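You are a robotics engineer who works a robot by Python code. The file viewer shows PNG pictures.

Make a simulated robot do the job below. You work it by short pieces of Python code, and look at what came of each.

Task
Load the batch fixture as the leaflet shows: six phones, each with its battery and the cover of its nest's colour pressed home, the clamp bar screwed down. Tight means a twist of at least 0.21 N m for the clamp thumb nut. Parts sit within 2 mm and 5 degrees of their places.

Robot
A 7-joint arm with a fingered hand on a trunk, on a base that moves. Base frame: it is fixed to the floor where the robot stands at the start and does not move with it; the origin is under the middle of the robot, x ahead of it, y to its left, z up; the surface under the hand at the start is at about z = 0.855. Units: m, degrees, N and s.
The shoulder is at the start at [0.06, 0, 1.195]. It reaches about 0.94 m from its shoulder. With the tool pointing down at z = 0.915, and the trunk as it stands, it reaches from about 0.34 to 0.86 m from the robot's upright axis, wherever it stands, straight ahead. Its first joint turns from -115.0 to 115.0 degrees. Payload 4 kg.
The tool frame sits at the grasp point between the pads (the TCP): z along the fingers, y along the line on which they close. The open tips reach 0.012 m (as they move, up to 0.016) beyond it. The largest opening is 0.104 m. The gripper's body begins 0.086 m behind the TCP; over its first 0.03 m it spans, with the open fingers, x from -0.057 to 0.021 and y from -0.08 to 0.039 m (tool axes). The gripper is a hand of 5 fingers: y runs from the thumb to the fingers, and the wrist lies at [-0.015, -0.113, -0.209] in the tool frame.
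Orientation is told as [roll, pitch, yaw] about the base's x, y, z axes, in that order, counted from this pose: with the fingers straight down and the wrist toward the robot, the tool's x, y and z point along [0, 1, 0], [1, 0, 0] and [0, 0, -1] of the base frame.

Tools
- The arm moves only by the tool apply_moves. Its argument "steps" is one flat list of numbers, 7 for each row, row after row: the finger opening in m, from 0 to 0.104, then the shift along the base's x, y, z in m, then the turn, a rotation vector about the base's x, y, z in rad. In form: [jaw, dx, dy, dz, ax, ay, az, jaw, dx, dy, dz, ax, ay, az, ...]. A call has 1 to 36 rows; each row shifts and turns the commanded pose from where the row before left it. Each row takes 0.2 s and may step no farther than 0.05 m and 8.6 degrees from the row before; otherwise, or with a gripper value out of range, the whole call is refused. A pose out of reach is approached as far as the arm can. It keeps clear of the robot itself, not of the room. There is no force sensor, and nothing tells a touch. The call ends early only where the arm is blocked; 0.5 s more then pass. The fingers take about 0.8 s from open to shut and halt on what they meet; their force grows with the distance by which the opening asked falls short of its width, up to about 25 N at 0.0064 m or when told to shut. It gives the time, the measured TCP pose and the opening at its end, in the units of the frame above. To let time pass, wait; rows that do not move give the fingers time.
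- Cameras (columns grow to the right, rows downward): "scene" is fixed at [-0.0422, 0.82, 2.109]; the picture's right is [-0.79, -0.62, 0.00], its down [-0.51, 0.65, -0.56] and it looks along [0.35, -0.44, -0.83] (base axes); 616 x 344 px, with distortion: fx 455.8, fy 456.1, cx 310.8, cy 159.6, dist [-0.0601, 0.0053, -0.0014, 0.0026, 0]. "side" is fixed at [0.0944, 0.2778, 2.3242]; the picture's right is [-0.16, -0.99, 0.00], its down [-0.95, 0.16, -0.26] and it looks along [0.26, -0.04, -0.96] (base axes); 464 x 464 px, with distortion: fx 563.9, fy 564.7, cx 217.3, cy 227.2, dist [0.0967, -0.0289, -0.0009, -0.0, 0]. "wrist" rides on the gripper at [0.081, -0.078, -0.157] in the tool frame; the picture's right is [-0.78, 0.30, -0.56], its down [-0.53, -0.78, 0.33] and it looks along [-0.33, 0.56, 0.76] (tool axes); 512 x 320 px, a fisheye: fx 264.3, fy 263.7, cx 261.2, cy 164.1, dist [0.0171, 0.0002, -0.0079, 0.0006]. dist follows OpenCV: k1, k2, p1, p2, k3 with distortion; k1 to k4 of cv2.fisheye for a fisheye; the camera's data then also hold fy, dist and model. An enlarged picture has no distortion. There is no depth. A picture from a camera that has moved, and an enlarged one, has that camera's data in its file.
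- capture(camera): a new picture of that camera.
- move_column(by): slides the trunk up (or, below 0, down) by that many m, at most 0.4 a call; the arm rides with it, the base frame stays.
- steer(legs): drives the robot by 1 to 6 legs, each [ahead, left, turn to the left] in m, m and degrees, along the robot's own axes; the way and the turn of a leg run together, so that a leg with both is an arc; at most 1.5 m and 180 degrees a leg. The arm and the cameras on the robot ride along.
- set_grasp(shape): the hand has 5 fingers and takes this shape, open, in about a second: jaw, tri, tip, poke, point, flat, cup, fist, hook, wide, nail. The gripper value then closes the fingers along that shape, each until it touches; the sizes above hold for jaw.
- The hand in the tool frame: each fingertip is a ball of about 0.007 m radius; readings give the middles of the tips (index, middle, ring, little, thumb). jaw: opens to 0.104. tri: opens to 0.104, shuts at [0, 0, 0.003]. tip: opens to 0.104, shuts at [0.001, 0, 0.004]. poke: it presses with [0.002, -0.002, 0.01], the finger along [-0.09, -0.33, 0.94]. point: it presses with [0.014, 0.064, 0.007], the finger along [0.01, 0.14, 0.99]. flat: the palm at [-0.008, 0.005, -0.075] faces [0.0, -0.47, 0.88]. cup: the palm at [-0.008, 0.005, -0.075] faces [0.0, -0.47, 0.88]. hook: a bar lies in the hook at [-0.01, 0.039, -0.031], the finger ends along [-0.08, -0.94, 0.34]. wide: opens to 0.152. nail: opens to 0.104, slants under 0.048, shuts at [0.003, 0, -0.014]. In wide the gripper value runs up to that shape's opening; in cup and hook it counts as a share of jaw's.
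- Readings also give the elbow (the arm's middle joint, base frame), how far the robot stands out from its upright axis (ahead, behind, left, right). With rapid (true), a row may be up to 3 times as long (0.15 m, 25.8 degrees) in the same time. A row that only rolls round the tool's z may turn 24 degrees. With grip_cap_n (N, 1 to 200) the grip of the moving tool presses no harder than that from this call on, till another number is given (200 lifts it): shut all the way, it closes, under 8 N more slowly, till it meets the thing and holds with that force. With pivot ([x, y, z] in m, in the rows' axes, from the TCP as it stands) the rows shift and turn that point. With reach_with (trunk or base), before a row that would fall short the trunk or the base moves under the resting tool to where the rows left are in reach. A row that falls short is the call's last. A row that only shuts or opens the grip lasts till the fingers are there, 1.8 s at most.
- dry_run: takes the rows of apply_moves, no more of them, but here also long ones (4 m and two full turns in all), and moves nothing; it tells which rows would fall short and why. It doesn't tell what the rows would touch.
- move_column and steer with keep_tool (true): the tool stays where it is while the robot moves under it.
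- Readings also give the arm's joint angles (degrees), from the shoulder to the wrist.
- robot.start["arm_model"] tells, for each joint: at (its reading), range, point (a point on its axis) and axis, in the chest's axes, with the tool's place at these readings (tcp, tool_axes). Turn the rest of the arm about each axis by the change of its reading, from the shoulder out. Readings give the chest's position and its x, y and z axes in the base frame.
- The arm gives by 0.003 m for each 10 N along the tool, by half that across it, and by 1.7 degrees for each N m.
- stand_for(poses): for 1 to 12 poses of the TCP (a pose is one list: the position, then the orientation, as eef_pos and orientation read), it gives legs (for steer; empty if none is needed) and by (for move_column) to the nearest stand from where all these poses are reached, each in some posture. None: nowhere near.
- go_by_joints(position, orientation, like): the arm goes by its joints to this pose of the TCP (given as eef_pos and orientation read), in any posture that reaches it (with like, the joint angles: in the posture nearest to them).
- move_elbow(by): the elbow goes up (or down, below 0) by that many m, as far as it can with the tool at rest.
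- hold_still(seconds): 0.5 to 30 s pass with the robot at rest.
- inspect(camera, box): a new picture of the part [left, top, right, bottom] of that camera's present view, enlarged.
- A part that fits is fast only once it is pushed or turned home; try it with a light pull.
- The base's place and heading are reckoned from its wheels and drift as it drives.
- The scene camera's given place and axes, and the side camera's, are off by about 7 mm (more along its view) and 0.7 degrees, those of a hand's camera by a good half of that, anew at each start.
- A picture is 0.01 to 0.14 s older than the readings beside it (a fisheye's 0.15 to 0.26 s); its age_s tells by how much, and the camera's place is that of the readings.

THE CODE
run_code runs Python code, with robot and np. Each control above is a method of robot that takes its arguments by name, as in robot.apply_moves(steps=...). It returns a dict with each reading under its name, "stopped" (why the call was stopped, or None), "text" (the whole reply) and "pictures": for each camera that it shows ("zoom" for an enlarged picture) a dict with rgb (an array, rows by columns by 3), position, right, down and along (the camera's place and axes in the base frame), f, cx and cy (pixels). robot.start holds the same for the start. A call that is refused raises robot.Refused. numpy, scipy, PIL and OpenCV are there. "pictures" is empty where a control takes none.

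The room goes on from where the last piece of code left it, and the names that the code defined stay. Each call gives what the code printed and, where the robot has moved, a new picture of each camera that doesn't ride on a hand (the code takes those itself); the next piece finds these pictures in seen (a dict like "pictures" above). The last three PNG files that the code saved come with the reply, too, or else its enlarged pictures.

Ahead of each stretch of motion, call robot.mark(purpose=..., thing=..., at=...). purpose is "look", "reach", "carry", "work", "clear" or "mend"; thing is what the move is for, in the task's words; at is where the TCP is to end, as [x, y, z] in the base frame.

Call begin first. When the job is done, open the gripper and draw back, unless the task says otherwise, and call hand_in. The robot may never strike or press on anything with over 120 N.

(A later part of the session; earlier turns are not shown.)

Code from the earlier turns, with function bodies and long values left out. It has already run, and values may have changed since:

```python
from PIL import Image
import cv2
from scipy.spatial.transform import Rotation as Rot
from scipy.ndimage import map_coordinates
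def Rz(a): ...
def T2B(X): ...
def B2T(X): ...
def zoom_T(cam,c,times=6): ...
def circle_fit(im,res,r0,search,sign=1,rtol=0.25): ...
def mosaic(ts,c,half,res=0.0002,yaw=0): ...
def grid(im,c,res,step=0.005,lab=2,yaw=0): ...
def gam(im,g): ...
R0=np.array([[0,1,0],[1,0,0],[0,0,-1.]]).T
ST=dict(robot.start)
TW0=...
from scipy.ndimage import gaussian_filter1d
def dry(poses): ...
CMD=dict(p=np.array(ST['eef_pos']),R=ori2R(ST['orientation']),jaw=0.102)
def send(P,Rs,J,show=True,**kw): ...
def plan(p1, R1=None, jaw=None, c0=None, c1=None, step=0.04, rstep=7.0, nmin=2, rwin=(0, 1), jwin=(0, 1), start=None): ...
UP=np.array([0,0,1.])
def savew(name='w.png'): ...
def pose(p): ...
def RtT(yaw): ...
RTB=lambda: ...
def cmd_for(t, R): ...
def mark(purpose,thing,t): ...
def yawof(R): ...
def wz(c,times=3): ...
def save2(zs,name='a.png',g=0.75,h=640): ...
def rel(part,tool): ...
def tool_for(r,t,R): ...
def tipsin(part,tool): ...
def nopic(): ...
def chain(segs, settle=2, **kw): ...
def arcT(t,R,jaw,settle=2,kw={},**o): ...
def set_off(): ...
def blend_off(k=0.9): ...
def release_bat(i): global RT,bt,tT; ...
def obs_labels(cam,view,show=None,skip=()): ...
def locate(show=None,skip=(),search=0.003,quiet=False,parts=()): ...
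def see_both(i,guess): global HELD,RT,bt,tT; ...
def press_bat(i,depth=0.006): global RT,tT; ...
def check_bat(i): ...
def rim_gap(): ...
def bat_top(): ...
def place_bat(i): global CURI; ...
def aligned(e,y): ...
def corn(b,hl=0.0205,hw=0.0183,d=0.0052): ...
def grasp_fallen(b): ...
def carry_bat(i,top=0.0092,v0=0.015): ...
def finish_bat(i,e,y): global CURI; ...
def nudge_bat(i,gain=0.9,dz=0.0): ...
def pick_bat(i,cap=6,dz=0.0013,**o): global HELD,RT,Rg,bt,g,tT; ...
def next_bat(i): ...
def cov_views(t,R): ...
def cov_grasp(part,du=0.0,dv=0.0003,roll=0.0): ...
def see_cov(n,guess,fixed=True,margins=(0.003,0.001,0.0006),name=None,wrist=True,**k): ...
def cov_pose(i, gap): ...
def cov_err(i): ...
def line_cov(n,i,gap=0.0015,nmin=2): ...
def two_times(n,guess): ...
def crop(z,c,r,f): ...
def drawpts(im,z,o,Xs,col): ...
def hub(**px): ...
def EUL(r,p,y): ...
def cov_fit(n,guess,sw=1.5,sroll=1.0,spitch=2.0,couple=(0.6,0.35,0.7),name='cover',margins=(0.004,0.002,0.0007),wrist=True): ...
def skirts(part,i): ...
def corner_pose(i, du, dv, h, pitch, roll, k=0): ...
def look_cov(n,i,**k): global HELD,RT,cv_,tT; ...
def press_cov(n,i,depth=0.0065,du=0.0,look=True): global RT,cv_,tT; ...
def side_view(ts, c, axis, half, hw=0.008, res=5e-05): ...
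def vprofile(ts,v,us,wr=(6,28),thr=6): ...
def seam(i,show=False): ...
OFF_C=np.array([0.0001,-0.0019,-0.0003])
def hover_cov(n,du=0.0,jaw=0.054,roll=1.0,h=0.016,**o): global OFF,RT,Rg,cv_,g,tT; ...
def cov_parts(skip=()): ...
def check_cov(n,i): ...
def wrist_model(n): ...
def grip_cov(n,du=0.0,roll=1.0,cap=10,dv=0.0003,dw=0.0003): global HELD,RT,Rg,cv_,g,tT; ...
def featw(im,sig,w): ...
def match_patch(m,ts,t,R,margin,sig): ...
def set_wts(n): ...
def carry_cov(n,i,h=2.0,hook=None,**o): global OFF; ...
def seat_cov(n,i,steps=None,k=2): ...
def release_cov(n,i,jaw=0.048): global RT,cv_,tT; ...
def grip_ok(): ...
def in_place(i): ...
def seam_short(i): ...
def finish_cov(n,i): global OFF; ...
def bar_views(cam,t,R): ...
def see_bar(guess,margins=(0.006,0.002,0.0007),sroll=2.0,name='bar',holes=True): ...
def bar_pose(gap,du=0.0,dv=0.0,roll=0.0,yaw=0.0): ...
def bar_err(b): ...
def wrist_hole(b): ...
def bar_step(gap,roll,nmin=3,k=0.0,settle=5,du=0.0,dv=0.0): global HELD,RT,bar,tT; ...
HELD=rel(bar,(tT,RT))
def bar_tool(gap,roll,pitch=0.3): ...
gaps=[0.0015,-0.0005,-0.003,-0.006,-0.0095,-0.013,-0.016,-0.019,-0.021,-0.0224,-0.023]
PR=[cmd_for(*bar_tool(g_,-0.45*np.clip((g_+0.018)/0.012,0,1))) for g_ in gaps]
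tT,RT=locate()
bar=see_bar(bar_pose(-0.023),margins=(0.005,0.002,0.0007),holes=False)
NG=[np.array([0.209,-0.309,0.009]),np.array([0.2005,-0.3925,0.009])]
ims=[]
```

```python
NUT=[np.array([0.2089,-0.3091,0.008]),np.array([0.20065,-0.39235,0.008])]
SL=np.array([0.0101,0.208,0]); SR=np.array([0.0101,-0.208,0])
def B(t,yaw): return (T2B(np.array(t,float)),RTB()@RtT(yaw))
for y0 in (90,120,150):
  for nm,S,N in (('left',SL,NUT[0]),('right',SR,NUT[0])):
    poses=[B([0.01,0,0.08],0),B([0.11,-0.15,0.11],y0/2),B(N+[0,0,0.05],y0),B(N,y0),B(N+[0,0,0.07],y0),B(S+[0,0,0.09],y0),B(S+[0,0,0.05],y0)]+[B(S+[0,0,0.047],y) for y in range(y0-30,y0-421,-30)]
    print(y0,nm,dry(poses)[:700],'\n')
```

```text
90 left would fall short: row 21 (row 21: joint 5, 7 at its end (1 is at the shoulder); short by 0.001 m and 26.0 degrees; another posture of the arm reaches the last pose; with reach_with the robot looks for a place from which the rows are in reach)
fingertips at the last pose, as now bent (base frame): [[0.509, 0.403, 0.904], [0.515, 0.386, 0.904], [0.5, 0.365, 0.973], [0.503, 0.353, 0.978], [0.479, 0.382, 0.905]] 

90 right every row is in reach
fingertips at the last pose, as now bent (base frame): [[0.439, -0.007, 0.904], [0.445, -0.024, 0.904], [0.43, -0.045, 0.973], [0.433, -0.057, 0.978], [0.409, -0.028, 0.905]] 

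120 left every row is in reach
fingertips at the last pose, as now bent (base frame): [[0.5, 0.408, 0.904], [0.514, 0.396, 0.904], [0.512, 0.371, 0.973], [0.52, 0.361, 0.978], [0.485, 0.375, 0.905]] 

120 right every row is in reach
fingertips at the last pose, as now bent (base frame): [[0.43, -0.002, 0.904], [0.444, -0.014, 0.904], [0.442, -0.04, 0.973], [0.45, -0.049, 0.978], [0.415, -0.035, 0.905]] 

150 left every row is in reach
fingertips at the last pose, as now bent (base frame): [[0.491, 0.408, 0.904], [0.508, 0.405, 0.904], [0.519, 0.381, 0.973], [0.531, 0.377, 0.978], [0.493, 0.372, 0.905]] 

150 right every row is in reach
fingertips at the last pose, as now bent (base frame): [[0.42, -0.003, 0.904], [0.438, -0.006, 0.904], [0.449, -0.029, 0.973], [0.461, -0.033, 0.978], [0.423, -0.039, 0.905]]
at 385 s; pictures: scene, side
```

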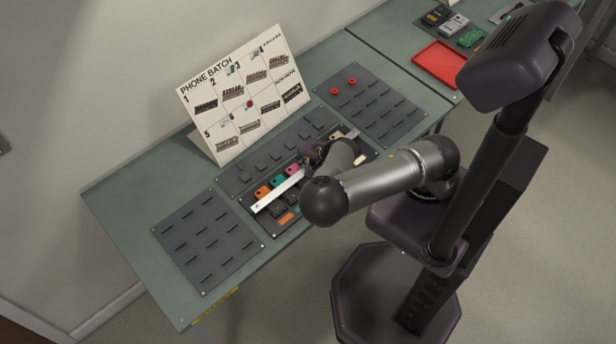

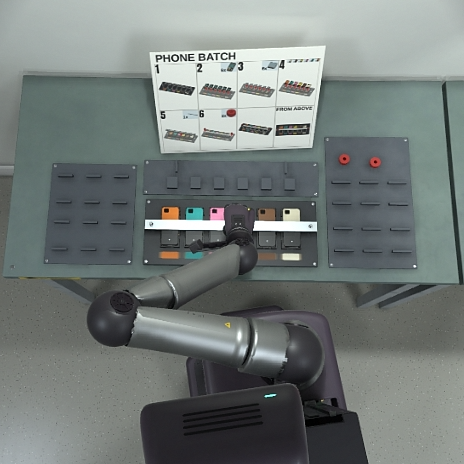

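```python
mark('clear','clamp bar on the studs',tT+[0,0,0.03])
p0=CMD['p'].copy(); Rb=CMD['R']
send([p0+UP*0.0006,p0+UP*0.0012,p0+UP*0.0012,p0+UP*0.0015,p0+UP*0.002],[Rb]*5,[0.0,0.0255,0.0255,0.029,0.033])
def nut_grasp(c,yaw=90): return c+[0,0,-0.005+0.0036]-RtT(yaw)@np.array([0,0.0006,0]),RtT(yaw)
OFF=OFF_C; set_off(); g,Rg=nut_grasp(NUT[0])
mark('reach','first thumb nut',g)
arcT(g+[0,0,0.02],Rg,0.039,settle=4,v0=0.025,h0=0.06,h1=0.06,v1=0.012,jwin=(0.25,0.75),rwin=(0.1,0.85),step=0.035)
tT,RT=locate(); bar=see_bar(bar_pose(-0.0244),margins=(0.004,0.002,0.0007),holes=False); bar_err(bar)
def nut_ray(c,cam='wrist',r0=0.00435,search=0.003,z=None):
    z=z or (wz(c,6) if cam=='wrist' else zoom_T(cam,c)); d,r,sc,_=circle_fit(mosaic([z],c,0.009,0.0001),0.0001,r0,search,sign=-1); return c+d,r,sc,z
a=nut_ray(NUT[0]); print('nut in wrist view',a[0]*1e3,a[1]*1e3,a[2]); tipsin((NUT[0],Rz(0)),(tT,RT))
savew('w.png'); save2([a[3],zoom_T('scene',NUT[0])],'a.png',g=0.7,h=500)
```

```text
t 387.4 rows 5 T [11.0063  0.8361 31.992 ] err [ 0.1089 -0.5316  0.295 ] rot [ 0.1126 -0.1529  0.0558] w 0.0326 q [-71.1, 71.0, -55.2, 137.9, 156.5, 42.0, -93.2]
t 393.4 rows 25 T [ 208.0622 -309.8034   27.292 ] err [-0.7378 -2.0034  0.392 ] rot [ 0.299   0.0043 -0.0002] w 0.0381 q [17.7, 85.5, -58.5, 50.1, 87.3, 99.8, -144.5]
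view 152 Bfr Bnr Ffr  + 0 | tool [ 208.34 -310.03   25.75] [-0.01 -0.37 89.98] tool-cmd [-0.46 -2.23 -1.15] [-0.01 -0.37  0.08]
bar t [ 9.84 -0.   30.19] rpy [-0.08  0.12 -0.06] n 13 ['sc', 'si'] med/max 0.09 0.28 sd [0.09 0.07 0.2 ] [0.05 0.54 0.02]
  left hole - stud tip [ -0.06  -0.02 -24.79]
  right hole - stud tip [ -0.5   -0.02 -24.24]
nut in wrist view [ 208.736  -309.0228    8.    ] 4.348979194452111 0.80949885
tips in part [array([-9.3, 25.5, 14.1]), array([ 8.6, 26.1, 14.2]), array([ -0.3, -27.8,  14.6])] 0.0381
at 393 s; pictures: scene, side, w.png, a.png
```

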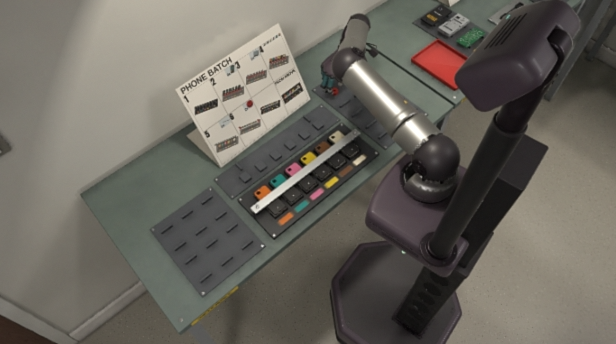

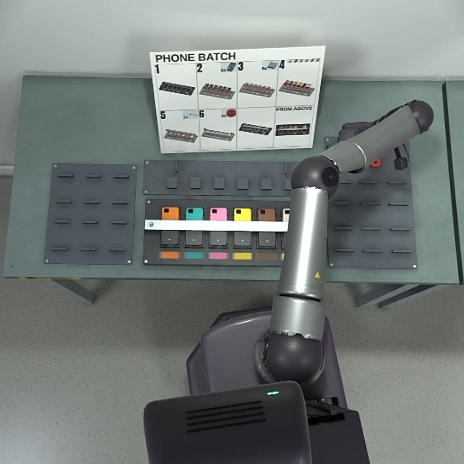

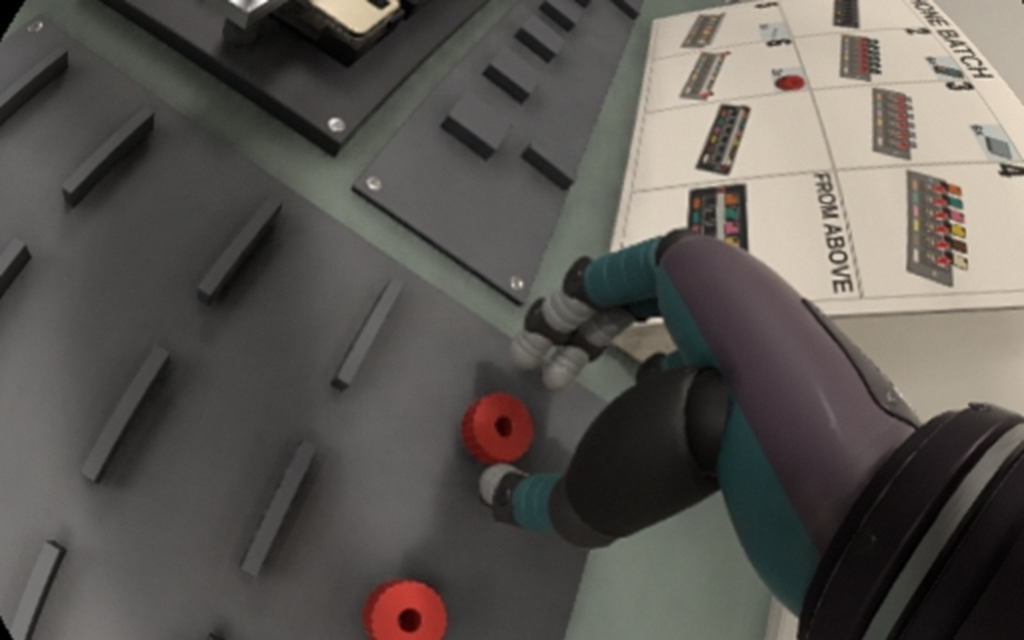

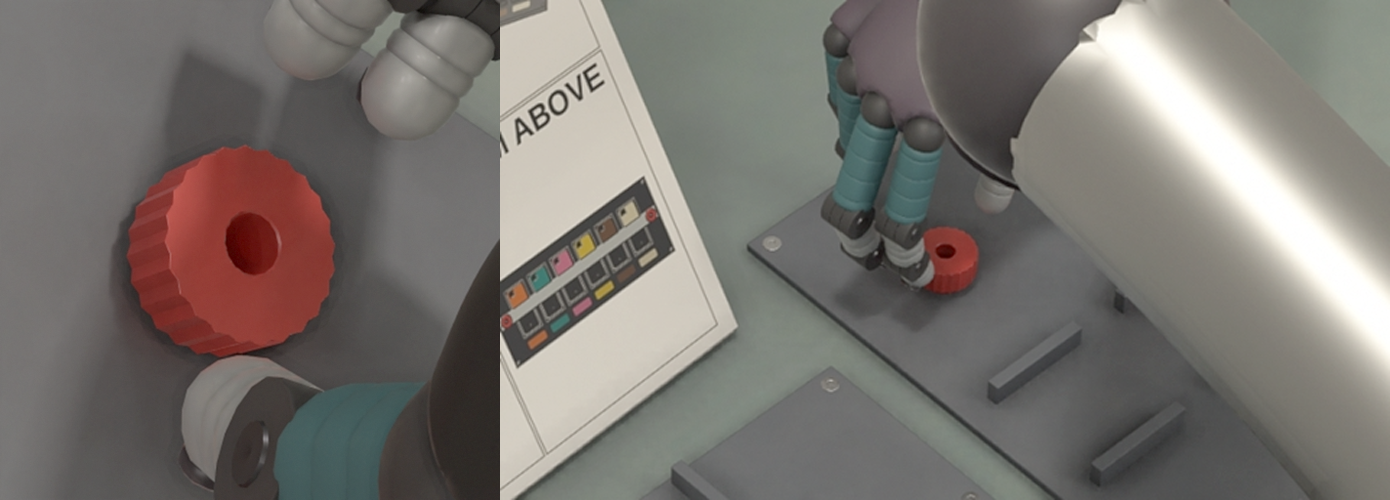

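```python
def grip_nut(k,cap=12):
    global tT,RT,HELDN
    blend_off(0.8); g,Rg=nut_grasp(NUT[k]); p,Rb=cmd_for(g,Rg); jaw=CMD['jaw']
    P,Rs,J=plan(p,Rb,jaw,step=0.008)
    send(P+[p]*5,Rs+[Rb]*5,J+[jaw,jaw,0.0,0.0,0.0],grip_cap_n=cap)
    tT,RT=locate(); a=nut_ray(NUT[k]); print('nut',a[0]*1e3,a[1]*1e3,a[2]); tipsin((a[0],Rz(0)),(tT,RT))
    HELDN=(a[0]-tT)@RT; print('in hand',HELDN*1e3); return a
OFF=np.array([-0.0002,-0.0019,-0.0008])
a=grip_nut(0)
for nm,S in (('left',SL),):
    poses=[B(NUT[0]+[0,0,0.07],90),B(S/2+NUT[0]/2+[0,0,0.11],90),B(S+[0,0,0.09],90),B(S+[0,0,0.05],90)]+[B(S+[0,0,0.047],y) for y in range(60,-331,-30)]
    print(nm,dry(poses)[:300])
save2([a[3],zoom_T('scene',NUT[0])],'a.png',g=0.7,h=500)
```

```text
t 396.2 rows 9 T [ 208.8146 -308.8632    7.392 ] err [-0.4434 -1.1293 -0.1352] rot [ 0.3676 -0.1078 -0.0031] w 0.0202 q [18.0, 87.0, -57.5, 49.5, 87.5, 98.0, -145.0]
view 153 Bfr Bnr Ffr  + 0 | tool [ 209.18 -309.01    7.79] [-0.19 -0.03 90.08] tool-cmd [-0.08 -1.28  0.26] [-0.19 -0.4   0.18]
nut [ 208.6865 -307.1064    8.    ] 4.354330755028131 0.75142217
tips in part [array([-8.4, 16.9, -4.2]), array([ 8.2, 15.2, -3.4]), array([  0.4, -18.8,  -3.8])] 0.0202
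in hand [ 0.4878  1.9058 -0.21  ]
left would fall short: row 18 (row 18: joint 5, 7 at its end (1 is at the shoulder); short by 0.001 m and 26.0 degrees; another posture of the arm reaches the last pose; with reach_with the robot looks for a place from which the rows are in reach)
fingertips at the last pose, as now bent (base frame): [[
at 396 s; pictures: scene, side, a.png
```

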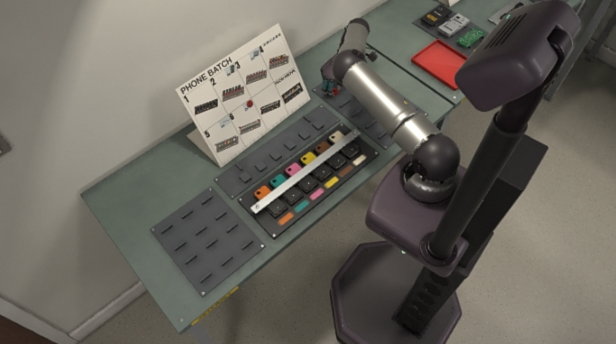

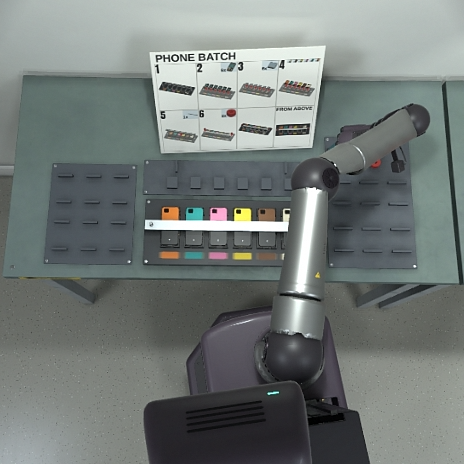

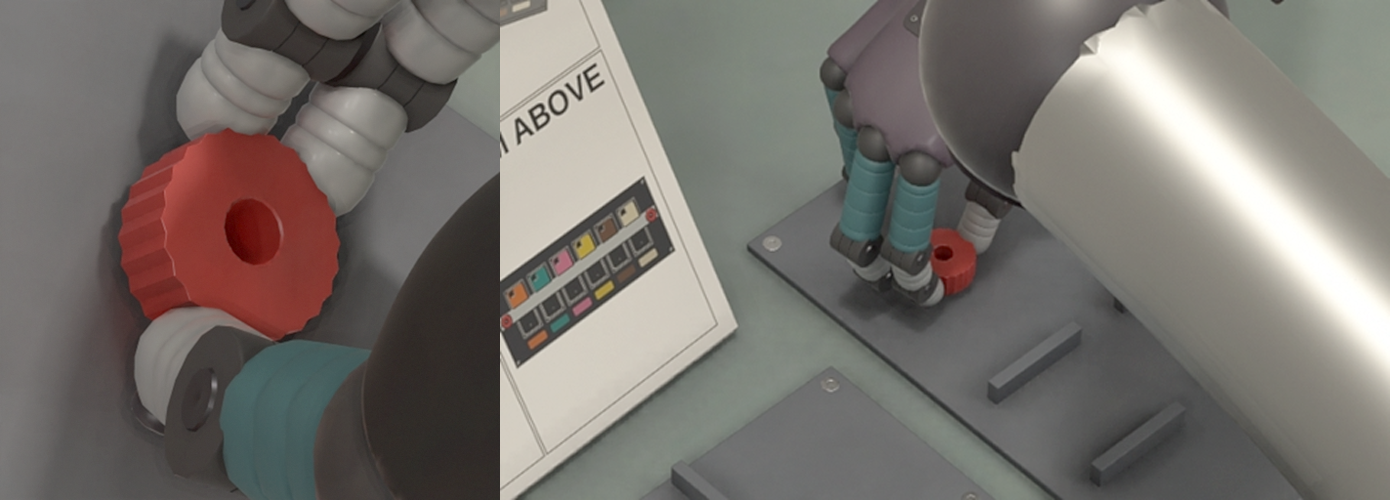

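```python
def nut_pose(guess,sw=0.001,cams=('wrist','scene','side'),minsc=0.62,verbose=True):
    c=np.array(guess,float)
    for it in range(2):
        A=[np.array([0,0,1/sw])]; b=[guess[2]/sw]; used=[]
        for cam in cams:
            try: X,r,sc,z=nut_ray(c,cam,search=0.003 if it==0 else 0.0012)
            except Exception as e: continue
            if sc<minsc or abs(r-0.0043)>0.00035: continue
            d=X-B2T(pose(z)[0]); sd=0.00008 if cam=='wrist' else 0.00015; used.append((cam,round(float(sc),2),round(r*1e3,2)))
            for j in (0,1):
                row=np.zeros(3); row[j]=1; row[2]=-d[j]/d[2]; A.append(row/sd); b.append(row@X/sd)
        if not used: print('nut not seen'); return None
        c=np.linalg.lstsq(np.array(A),np.array(b),rcond=None)[0]
    if verbose: print('nut top',np.round(c*1e3,2),used)
    return c
nt=nut_pose(a[0]); HELDN=(nt-tT)@RT; print('in hand',HELDN*1e3)
H_NUT=0.015; W_TIP=0.0447
def nut_tool(S,top,yaw=90): return np.r_[S[:2],top]-RtT(yaw)@HELDN,RtT(yaw)
def look_nut(S,**k):
    global tT,RT,nt,HELDN
    tT,RT=locate(); n_=nut_pose(tT+RT@HELDN,**k)
    if n_ is not None: nt=n_; HELDN=(nt-tT)@RT; print('in hand',np.round(HELDN*1e3,2),'nut bottom - stud tip',np.round((nt+RT@[0,0,H_NUT]-np.r_[S[:2],W_TIP])*1e3,2))
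OFF=np.array([-0.0003,-0.0015,0.0]); set_off()
mark('carry','first thumb nut onto the left stud',nut_tool(SL,0.052)[0])
arcT(*nut_tool(SL,W_TIP+H_NUT+0.004),0.0,settle=4,v0=0.02,h0=0.075,h1=0.04,v1=0.008,first=0.005,acc=0.012)
look_nut(SL)
savew('w.png'); save2([wz(nt,6),zoom_T('scene',nt),zoom_T('side',nt)],'a.png',g=0.7,h=480)
```

```text
nut top [ 208.67 -307.1     8.  ] [('wrist', 0.73, np.float64(4.35))]
in hand [ 0.5002  1.9144 -0.21  ]
t 401.3 rows 22 T [ 10.7958 206.2371  63.892 ] err [-0.1044 -1.3485  0.402 ] rot [ 0.1    -0.1006  0.1998] w 0.0196 q [-62.2, 61.5, -53.7, 108.3, 105.8, 68.6, -128.9]
view 154 Pnr Bfl Fnl L0  + 0 | tool [ 10.05 206.86  63.8 ] [-0.03 -0.13 90.  ] tool-cmd [-0.85 -0.73  0.31] [-0.03 -0.13  0.1 ]
nut top [ 10.71 208.77  64.01] [('wrist', 0.71, np.float64(4.36))]
in hand [-0.66  1.92 -0.21] nut bottom - stud tip [0.61 0.81 4.31]
at 401 s; pictures: scene, side, w.png, a.png
```

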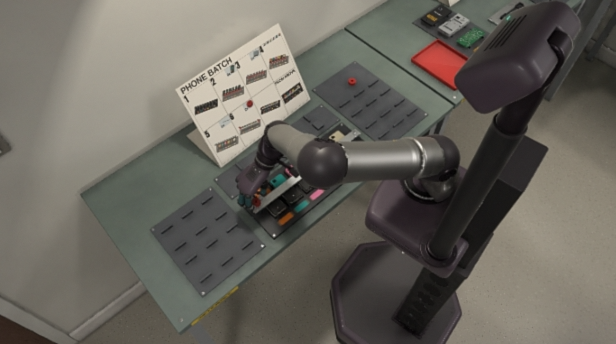

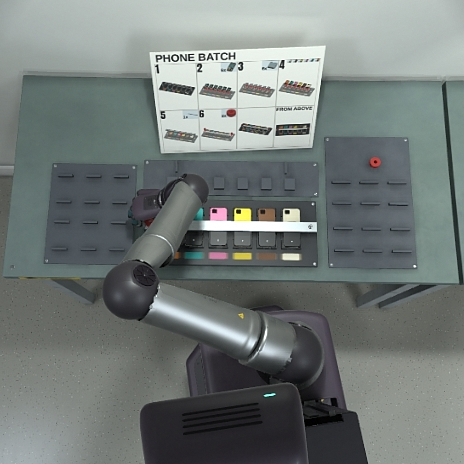

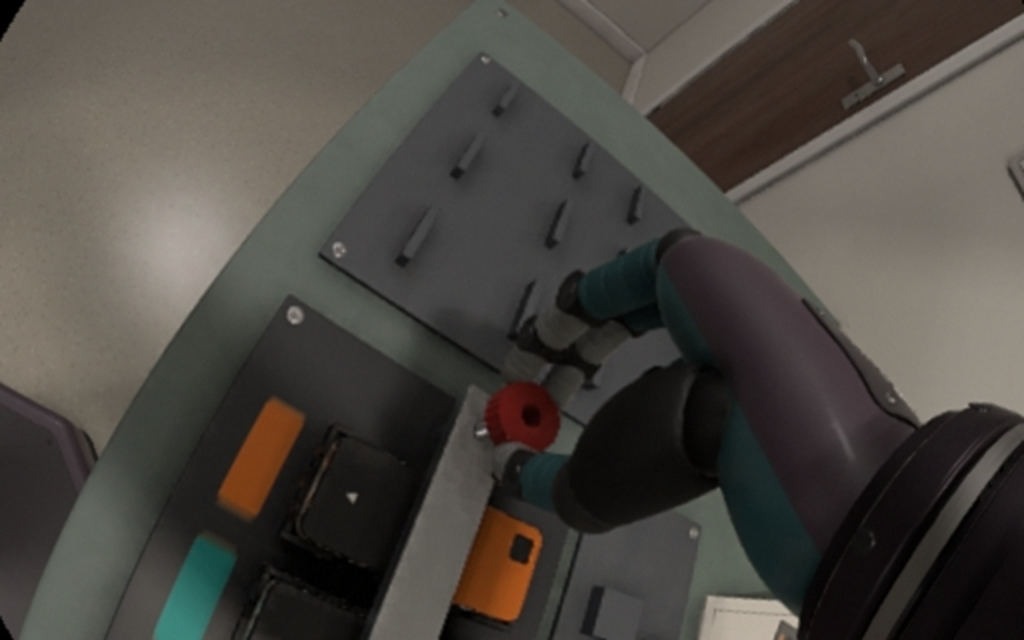

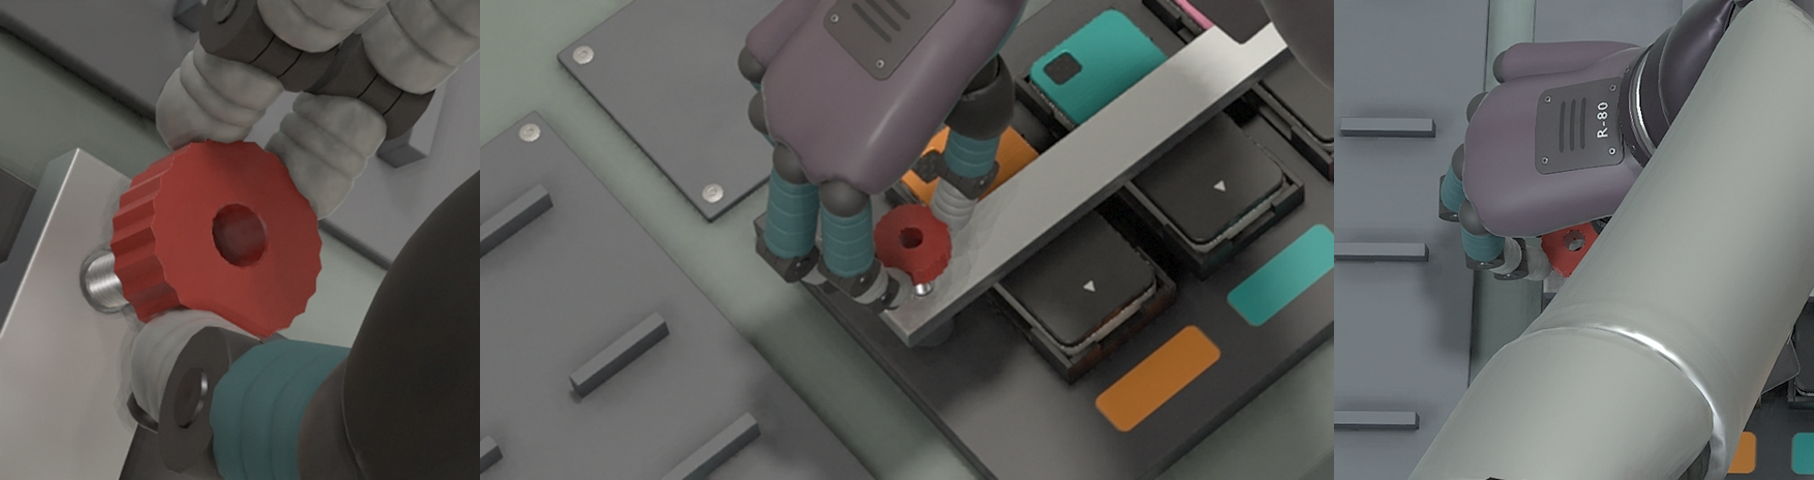

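```python
def nut_ray(c,cam='wrist',r0=0.00435,search=0.003,z=None):
    z=z or (wz(c,6) if cam=='wrist' else zoom_T(cam,c)); im=mosaic([z],c,0.009,0.0001).astype(np.float32)
    red=im[...,0]-0.5*(im[...,1]+im[...,2]); red=red*(110/max(np.percentile(red,75),10))
    d,r,sc,_=circle_fit(np.dstack([red]*3),0.0001,r0,search,sign=-1); return c+d,r,sc,z
for cam in ('wrist','scene','side'):
    a=nut_ray(nt,cam); print(cam,a[0]*1e3,a[1]*1e3,a[2])
look_nut(SL,minsc=0.5)
ims=[]
for cam in ('wrist','scene','side'):
    z=wz(nt,5) if cam=='wrist' else zoom_T(cam,nt); im=np.ascontiguousarray(gam(mosaic([z],nt,0.03,0.0001),0.6))
    k=(nt-B2T(pose(z)[0])); k=k[:2]/-k[2]
    cv2.circle(im,(300,300),138,(0,255,0),1); cv2.circle(im,(300,300),43,(0,255,0),1); cv2.circle(im,(int(300+k[1]*110),int(300+k[0]*110)),138,(0,255,255),1); ims.append(im)
Image.fromarray(np.hstack(ims)).save('a.png')
```

```text
wrist [ 10.617  208.9092  64.0142] 4.435810275097183 0.75703615
scene [ 10.9679 207.9985  64.0142] 4.39948797053292 0.6538613
side [ 10.6528 208.4915  64.0142] 4.4081379232018545 0.87755257
view 155 Pnr Bfl Fnl L0  + 0 | tool [ 10.05 206.86  63.8 ] [-0.03 -0.13 90.  ] tool-cmd [-0.85 -0.73  0.31] [-0.03 -0.13  0.1 ]
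nut top [ 10.35 208.48  64.8 ] [('wrist', 0.76, np.float64(4.44)), ('scene', 0.64, np.float64(4.38)), ('side', 0.9, np.float64(4.42))]
in hand [-0.3   1.63 -0.99] nut bottom - stud tip [0.26 0.51 5.1 ]
at 401 s; pictures: a.png
```

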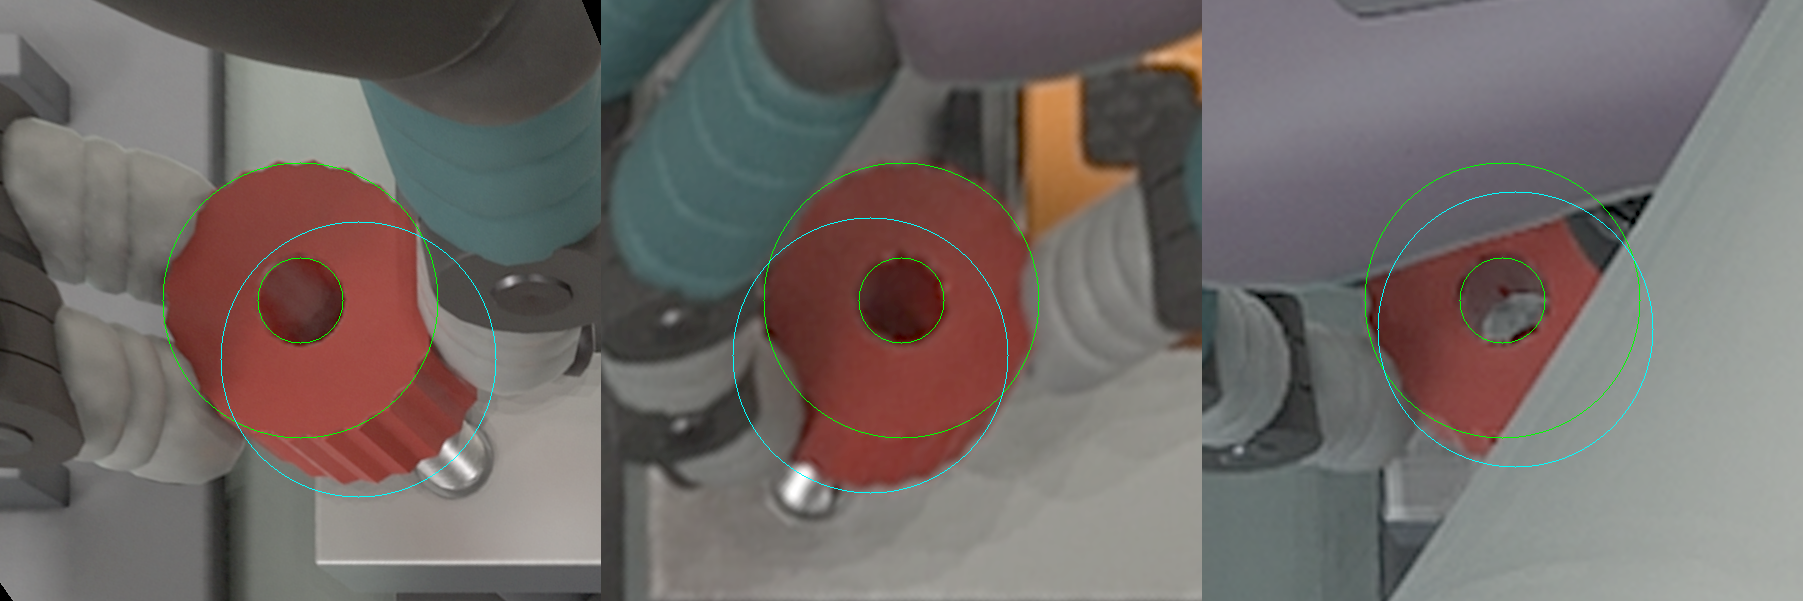

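```python
OFF=np.array([-0.0005,-0.0015,0.0]); blend_off(0.6)
tops=[0.063,0.061,0.059,0.057,0.0555,0.0547]
PR=[cmd_for(*nut_tool(SL,w_)) for w_ in tops]
send([a for a,_ in PR]+[PR[-1][0]]*4,[b for _,b in PR]+[PR[-1][1]]*4,[0.0]*(len(PR)+4))
look_nut(SL,minsc=0.5); print(ST['fingertips'])
save2([wz(nt,6),zoom_T('scene',nt),zoom_T('side',nt)],'a.png',g=0.7,h=480)
```

```text
t 403.4 rows 10 T [ 11.6804 206.997   55.592 ] err [ 1.1359 -0.5675  2.0491] rot [ 0.3291 -0.126   0.2012] w 0.0194 q [-61.4, 62.7, -52.6, 108.1, 107.0, 68.4, -130.2]
view 156 Pnl Pnr Bfl Fnl L0  + 0 | tool [ 10.37 205.55  53.43] [ 0.01 -0.26 90.04] tool-cmd [-0.17 -2.02 -0.11] [-0.01 -0.39  0.15]
nut top [ 10.52 207.54  54.55] [('wrist', 0.73, np.float64(4.49)), ('scene', 0.61, np.float64(4.43)), ('side', 0.74, np.float64(4.34))]
in hand [-0.14  2.   -1.11] nut bottom - stud tip [ 0.41 -0.39 -5.15]
[[0.0091, 0.0185, 0.003], [-0.0089, 0.0179, 0.0028], [-0.025, -0.0033, -0.0659], [-0.0365, -0.005, -0.0702], [-0.0009, -0.0167, 0.0037]]
at 403 s; pictures: scene, side, a.png
```

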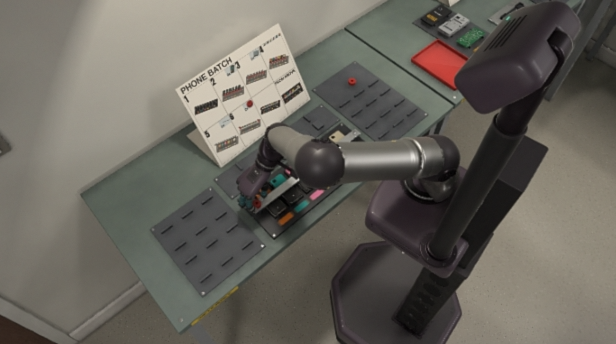

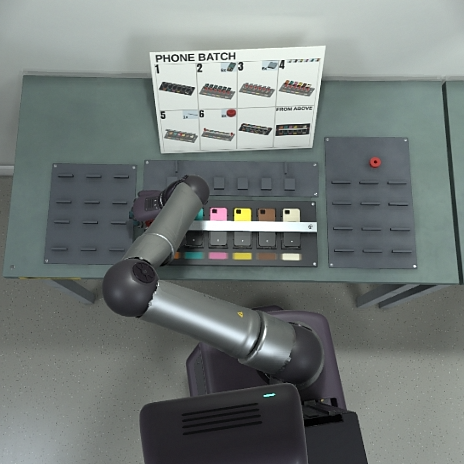

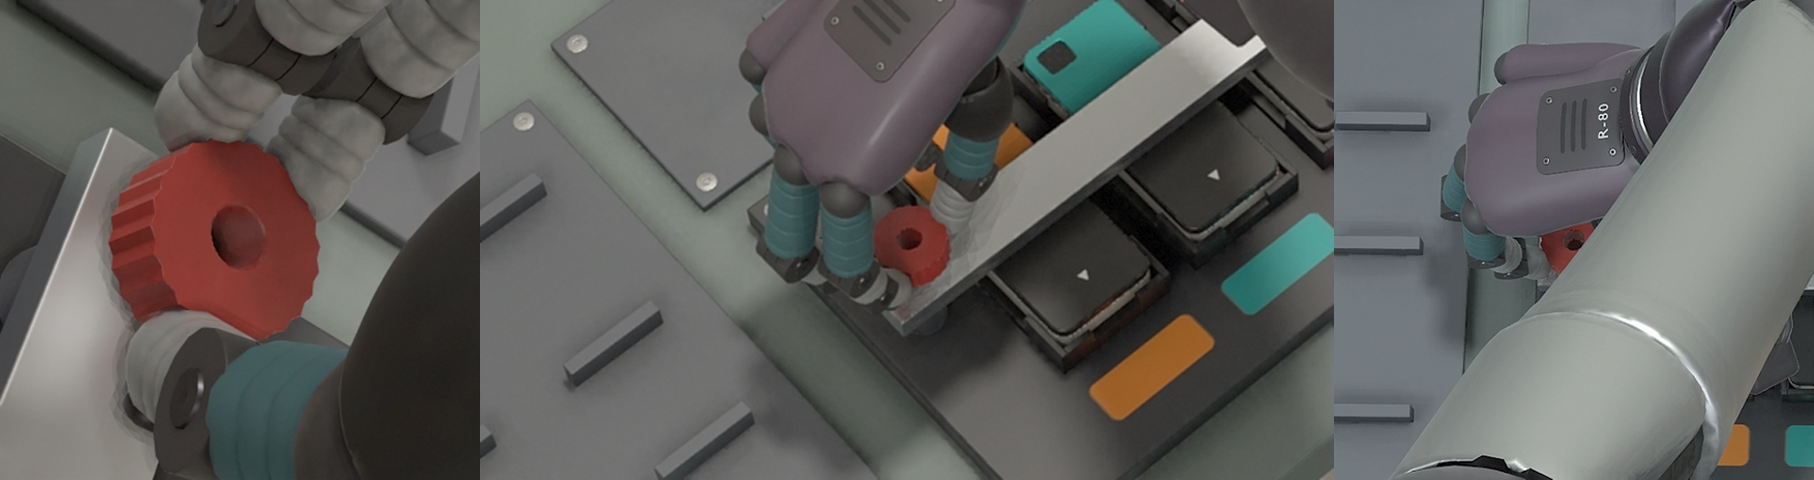

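```python
tops=[0.0535,0.0518,0.050,0.0486,0.0478]
PR=[cmd_for(*nut_tool(SL,w_)) for w_ in tops]
send([a for a,_ in PR]+[PR[-1][0]]*4,[b for _,b in PR]+[PR[-1][1]]*4,[0.0]*(len(PR)+4))
look_nut(SL,minsc=0.5,sw=0.003); print(ST['fingertips'])
save2([wz(nt,6),zoom_T('scene',nt),zoom_T('side',nt)],'a.png',g=0.7,h=480)
```

```text
t 405.3 rows 9 T [ 10.4158 206.6794  50.792 ] err [ 0.2903 -1.3394  3.9943] rot [ 0.3877 -0.4128  0.1469] w 0.0196 q [-61.5, 63.1, -52.2, 108.0, 107.7, 67.8, -130.6]
view 157 Pnl Pnr Bfl Fnl L0  + 0 | tool [  9.94 206.33  49.19] [-0.41 -0.02 90.01] tool-cmd [-0.19 -1.69  2.39] [-0.42 -0.41  0.16]
nut top [  9.89 208.06  51.22] [('wrist', 0.76, np.float64(4.46)), ('scene', 0.64, np.float64(4.37)), ('side', 0.75, np.float64(4.3))]
in hand [ 0.03  1.73 -2.02] nut bottom - stud tip [-0.1   0.06 -8.48]
[[0.0094, 0.0171, 0.0038], [-0.0091, 0.0172, 0.0036], [-0.025, -0.0033, -0.0659], [-0.0365, -0.005, -0.0702], [-0.0009, -0.0167, 0.0037]]
at 405 s; pictures: scene, side, a.png
```

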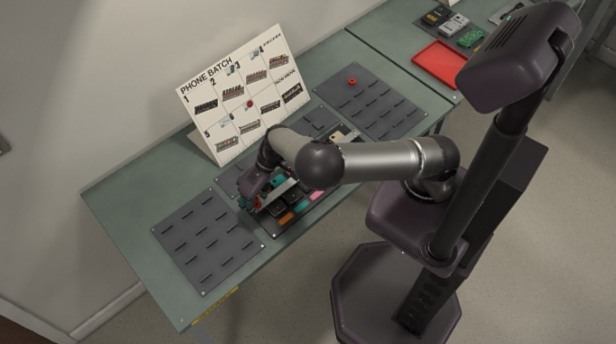

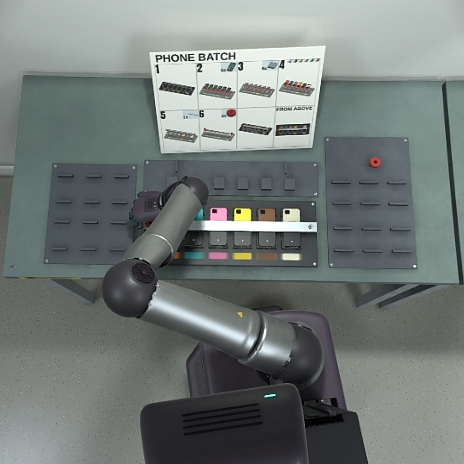

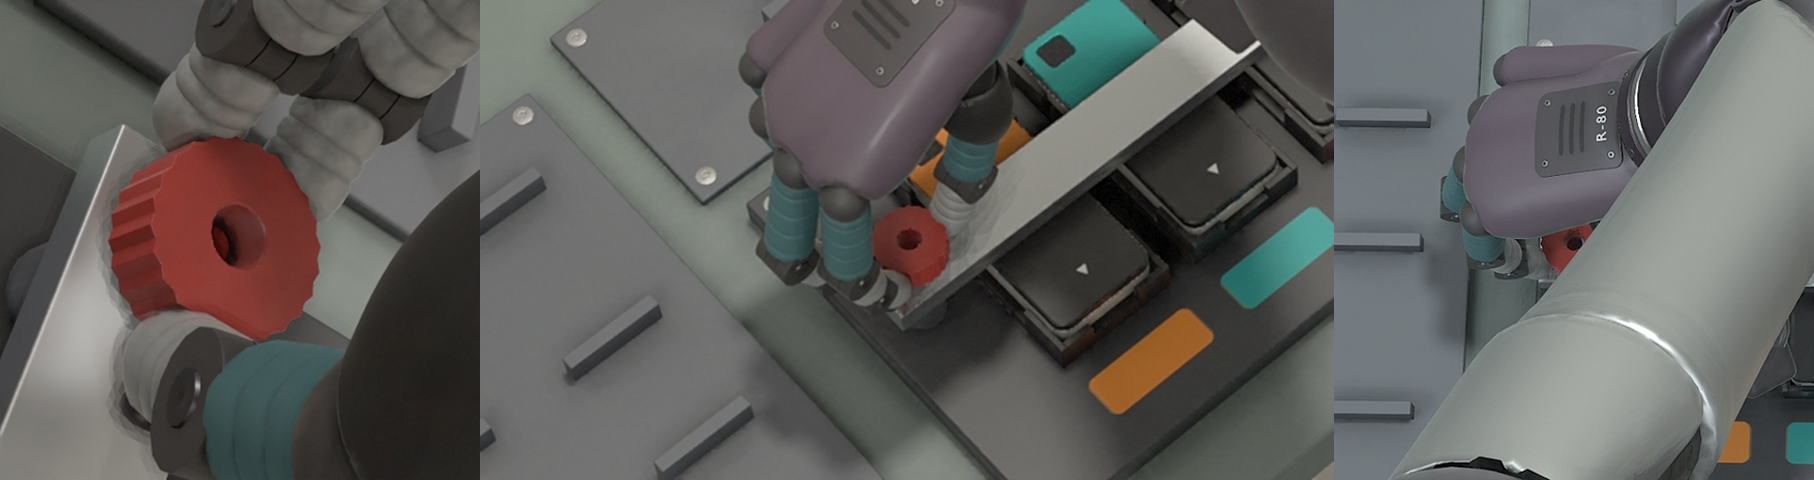

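```python
def turn_rows(deg,dz,jaw,step=15.0,start=None,piv=None):
    # clockwise seen from above for deg>0: a pure roll about the tool's z round the nut's axis; eased
    p0,Ra=start or (CMD['p'],CMD['R']); h=np.r_[(HELDN if piv is None else piv)[:2],0]; c=p0+Ra@h
    n=3
    while True:
        k=np.arange(n); d=np.minimum(step,np.minimum(4+5*k,3+5*(n-1-k)))
        if d.sum()>=abs(deg): break
        n+=1
    s=np.cumsum(d)/d.sum(); Rs=[Ra@Rot.from_euler('z',deg*x,degrees=True).as_matrix() for x in s]
    P=[c-R@h+UP*dz*x for R,x in zip(Rs,s)]
    return P,Rs,[jaw]*n
mark('work','screw the first thumb nut down',nut_tool(SL,0.0453)[0])
P,Rs,J=turn_rows(120,0.0,0.0)
send(P+[P[-1]]*4,Rs+[Rs[-1]]*4,J+[0.0]*4)
look_nut(SL,minsc=0.5,sw=0.003); print(ST['fingertips'],ST["joints allow a turn about the tool's z of"],ST['elbow'])
save2([wz(nt,6),zoom_T('scene',nt),zoom_T('side',nt)],'a.png',g=0.7,h=480)
```

```text
t 408.4 rows 15 T [  9.8766 209.8337  49.192 ] err [ 1.2897 -0.7504  2.4113] rot [-0.0724 -0.2084 -0.1548] w 0.0194 q [-65.5, 51.1, -21.6, 102.1, 142.9, -36.0, -57.2]
view 158 Pfr Bfl Bnl Ffl L0 L1  + 0 | tool [  8.77 208.92  48.68] [ -0.51  -0.4  -30.16] tool-cmd [ 0.18 -1.66  1.9 ] [-0.17 -0.22 -0.01]
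nut top [  9.9  207.93  50.72] [('wrist', 0.8, np.float64(4.39))]
in hand [-0.3   1.49 -2.02] nut bottom - stud tip [-0.17 -0.23 -8.98]
[[0.0094, 0.0171, 0.0038], [-0.0091, 0.0172, 0.0036], [-0.025, -0.0033, -0.0659], [-0.0365, -0.005, -0.0702], [-0.0009, -0.0167, 0.0037]] [270.0, -200.0] [0.22, 0.3737, 1.4151]
at 408 s; pictures: scene, side, a.png
```

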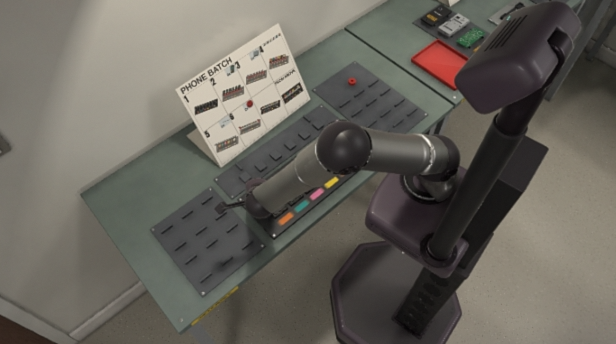

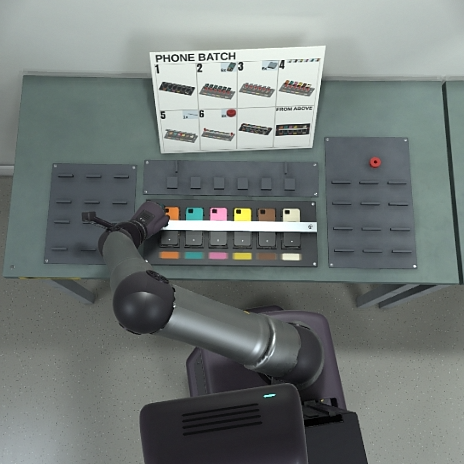

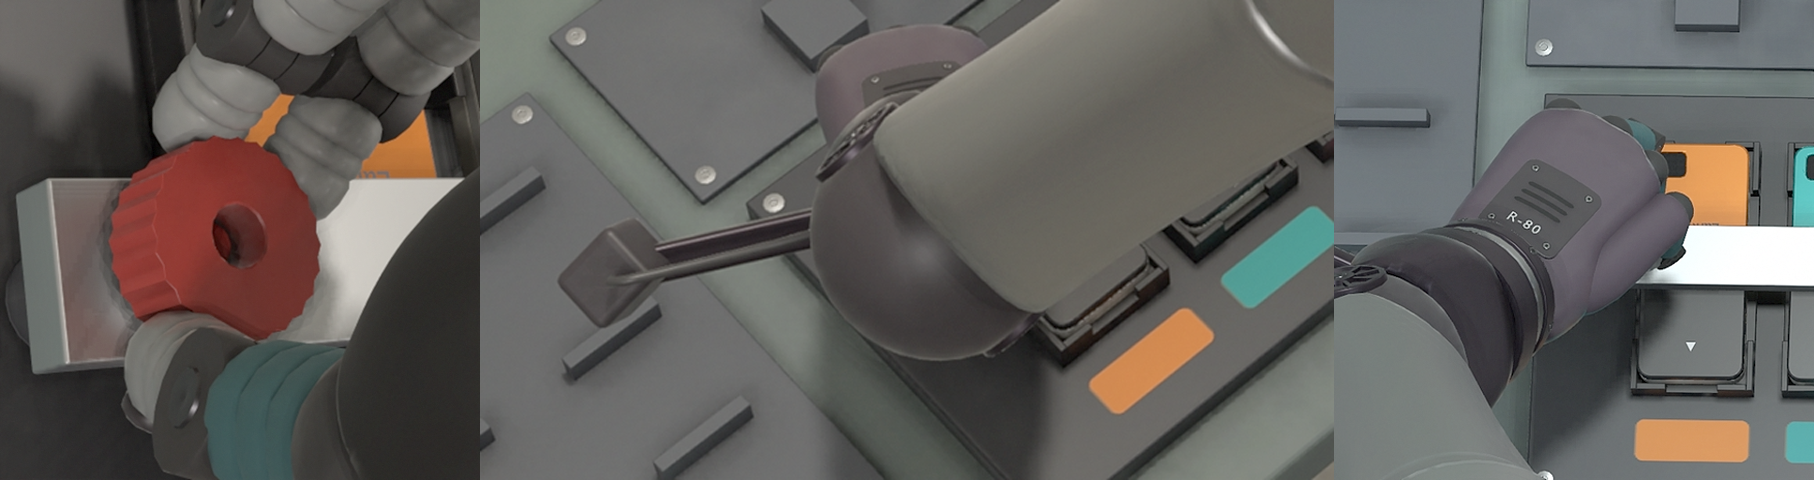

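```python
def dry_rows(P,Rs):
    rows=[]; p,R=CMD['p'],CMD['R']
    for q,Q in zip(P,Rs):
        rows+=[0.0,*map(float,q-p),*map(float,Rot.from_matrix(Q@R.T).as_rotvec())]; p,R=q,Q
    return robot.dry_run(steps=rows)['text'].split('\n')[0]
def nut_height(S,guess):
    # the nut is on the stud's axis, so the wrist camera's ray alone gives its height
    global tT,RT,nt
    tT,RT=locate(); c=np.r_[S[:2],guess]
    for it in range(2):
        X,r,sc,z=nut_ray(c,'wrist',search=0.003 if it==0 else 0.0015); d=X-B2T(pose(z)[0]); k=d[:2]/d[2]; dw=k@(S[:2]-X[:2])/(k@k); c=c+[0,0,dw]
    off=(X[:2]+k*dw-S[:2]); nt=c
    print('nut top',round(c[2]*1e3,2),'across',np.round(off*1e3,2),'score',round(float(sc),2),'in hand',np.round((c-tT)@RT*1e3,2),'knurl',knurl(z,c)); return c,z
def knurl(z,c):
    # phase of the 24 teeth in the hand's axes (degrees, 0..15)
    im=mosaic([z],c,0.017,0.0001,yaw=yawof(RT@R0.T)-90).astype(np.float32); red=im[...,0]-0.5*(im[...,1]+im[...,2])
    a=np.radians(np.r_[np.arange(-30,15,0.5),np.arange(80,95,0.5)]); rr=np.arange(128,146,0.5)
    v=map_coordinates(red,[170-np.outer(np.cos(a),rr),170-np.outer(np.sin(a),rr)],order=1); s=(v/v[:,:4].mean(1,keepdims=True)).clip(0,1).sum(1)
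    s=s-gaussian_filter1d(s,15); ph=(s*np.exp(-24j*a)).sum(); return round(float(-np.degrees(np.angle(ph))/24%15),1)
c,z=nut_height(SL,0.0507)
P,Rs,J=turn_rows(255,-0.0004,0.0,step=18); print(dry_rows(P,Rs))
send(P+[P[-1]]*3,Rs+[Rs[-1]]*3,J+[0.0]*3)
c,z=nut_height(SL,0.0497); print(ST["joints allow a turn about the tool's z of"],ST['elbow'])
save2([z,zoom_T('scene',nt),zoom_T('side',nt)],'a.png',g=0.7,h=480)
```

```text
view 159 Pfr Bfl Bnl Ffl L0 L1  + 0 | tool [  8.77 208.92  48.68] [ -0.51  -0.4  -30.16] tool-cmd [ 0.18 -1.66  1.9 ] [-0.17 -0.22 -0.01]
nut top 50.88 across [-0.24 -0.06] score 0.82 in hand [-0.15  1.63 -2.18] knurl 6.9
every row is in reach
t 412.7 rows 21 T [  9.1462 207.5784  49.792 ] err [ 0.1033 -0.6374  3.3954] rot [ 0.169  -0.0575  0.0459] w 0.0193 q [5.6, 51.3, 35.2, 113.0, 150.5, 3.4, 156.9]
view 160 Pnr Fnl L0  + 0 | tool [  8.92 206.6   47.85] [-0.17  0.3  75.  ] tool-cmd [-0.13 -1.62  1.46] [-0.08 -0.08  0.15]
nut top 49.73 across [ 0.01 -0.02] score 0.85 in hand [-0.78  1.65 -1.88] knurl 8.3
[10.0, -360.0] [0.3817, 0.1022, 1.4154]
at 413 s; pictures: scene, side, a.png
```

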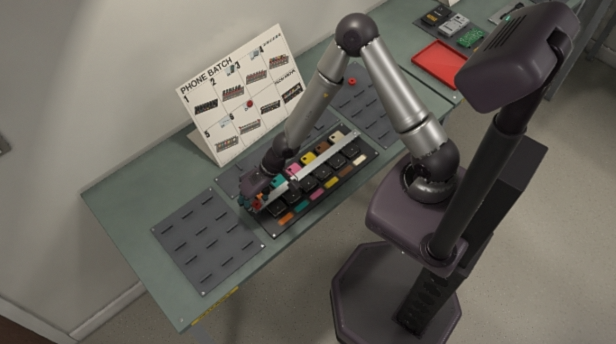

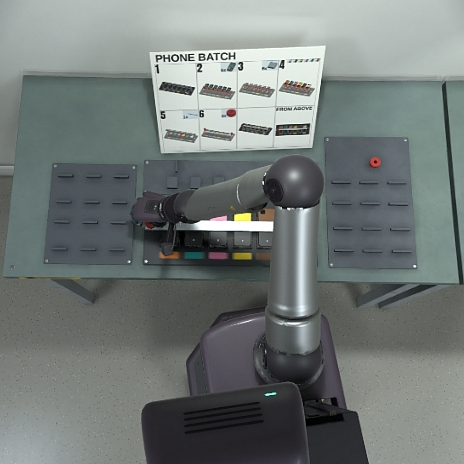

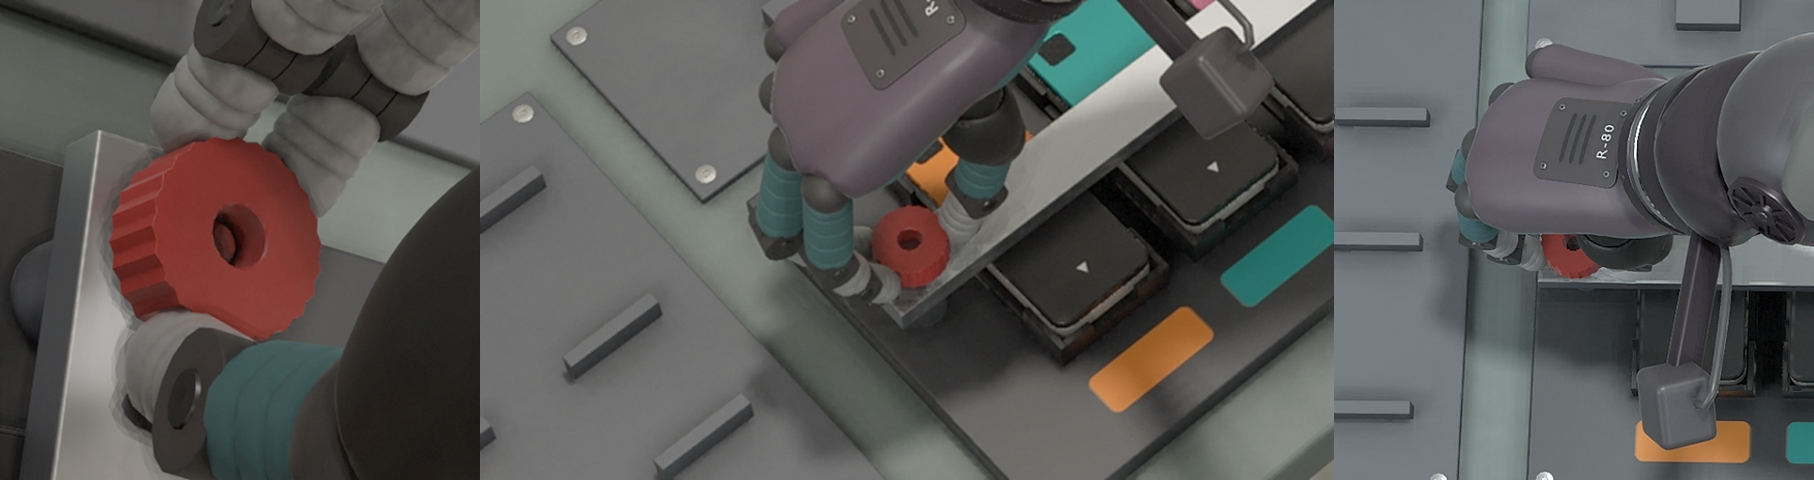

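```python
PIV=np.array([0.0,0.0017,0.0])
def rewind(S,deg,top,cap=12,jaw=0.039,offw=0.0):
    # let go, wind back, grip again with the fingertips 4.5 mm under the nut's top
    p0,Ra=CMD['p'].copy(),CMD['R']; w1=top-0.0010-offw; dz=w1-B2T(p0)[2]
    P,Rs,J=turn_rows(-deg,0.0,jaw,step=20,start=(p0+UP*dz,Ra),piv=PIV)
    P=[p0+UP*dz*0.6,p0+UP*dz]+P; Rs=[Ra,Ra]+Rs; J=[0.031,jaw]+J; J[-1]=0.034
    t=dry_rows(P,Rs)
    if 'every row' not in t: print(t); return False
    send(P+[P[-1]]*3,Rs+[Rs[-1]]*3,J+[0.0]*3,grip_cap_n=cap); return True
def stroke(deg,pitch=0.0015,step=18,settle=3,**kw):
    P,Rs,J=turn_rows(deg,-pitch*deg/360,0.0,step=step,piv=PIV); t=dry_rows(P,Rs)
    if 'every row' not in t: print(t); return False
    send(P+[P[-1]]*settle,Rs+[Rs[-1]]*settle,J+[0.0]*settle,**kw); return True
if rewind(SL,400,0.0497,offw=0.0003):
    c,z0=nut_height(SL,0.0497); print(ST['fingertips'],ST["joints allow a turn about the tool's z of"],ST['elbow'])
save2([z0,zoom_T('scene',nt),zoom_T('side',nt)],'a.png',g=0.7,h=480)
```

```text
t 420.5 rows 29 T [  9.9423 205.8883  50.192 ] err [-0.2593 -2.4259  1.7929] rot [ 0.1647 -0.0067 -0.0546] w 0.0228 q [0.1, 53.7, 26.6, 98.0, 29.0, 34.0, -113.4]
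view 161 Pfr Pnr Bnl Fnl L0 L1  + 0 | tool [  9.89 205.92  49.02] [  0.11   0.21 114.87] tool-cmd [-0.31 -2.39  0.62] [-0.06 -0.14  0.02]
nut top 50.06 across [ 0.04 -0.02] score 0.87 in hand [-1.06  1.79 -1.05] knurl 13.3
[[0.0094, 0.0171, 0.0038], [-0.0093, 0.0195, 0.0027], [-0.0255, -0.0074, -0.0623], [-0.0351, -0.0082, -0.0675], [0.0003, -0.0161, 0.0014]] [360.0, -140.0] [0.3922, 0.127, 1.4018]
at 421 s; pictures: scene, side, a.png
```

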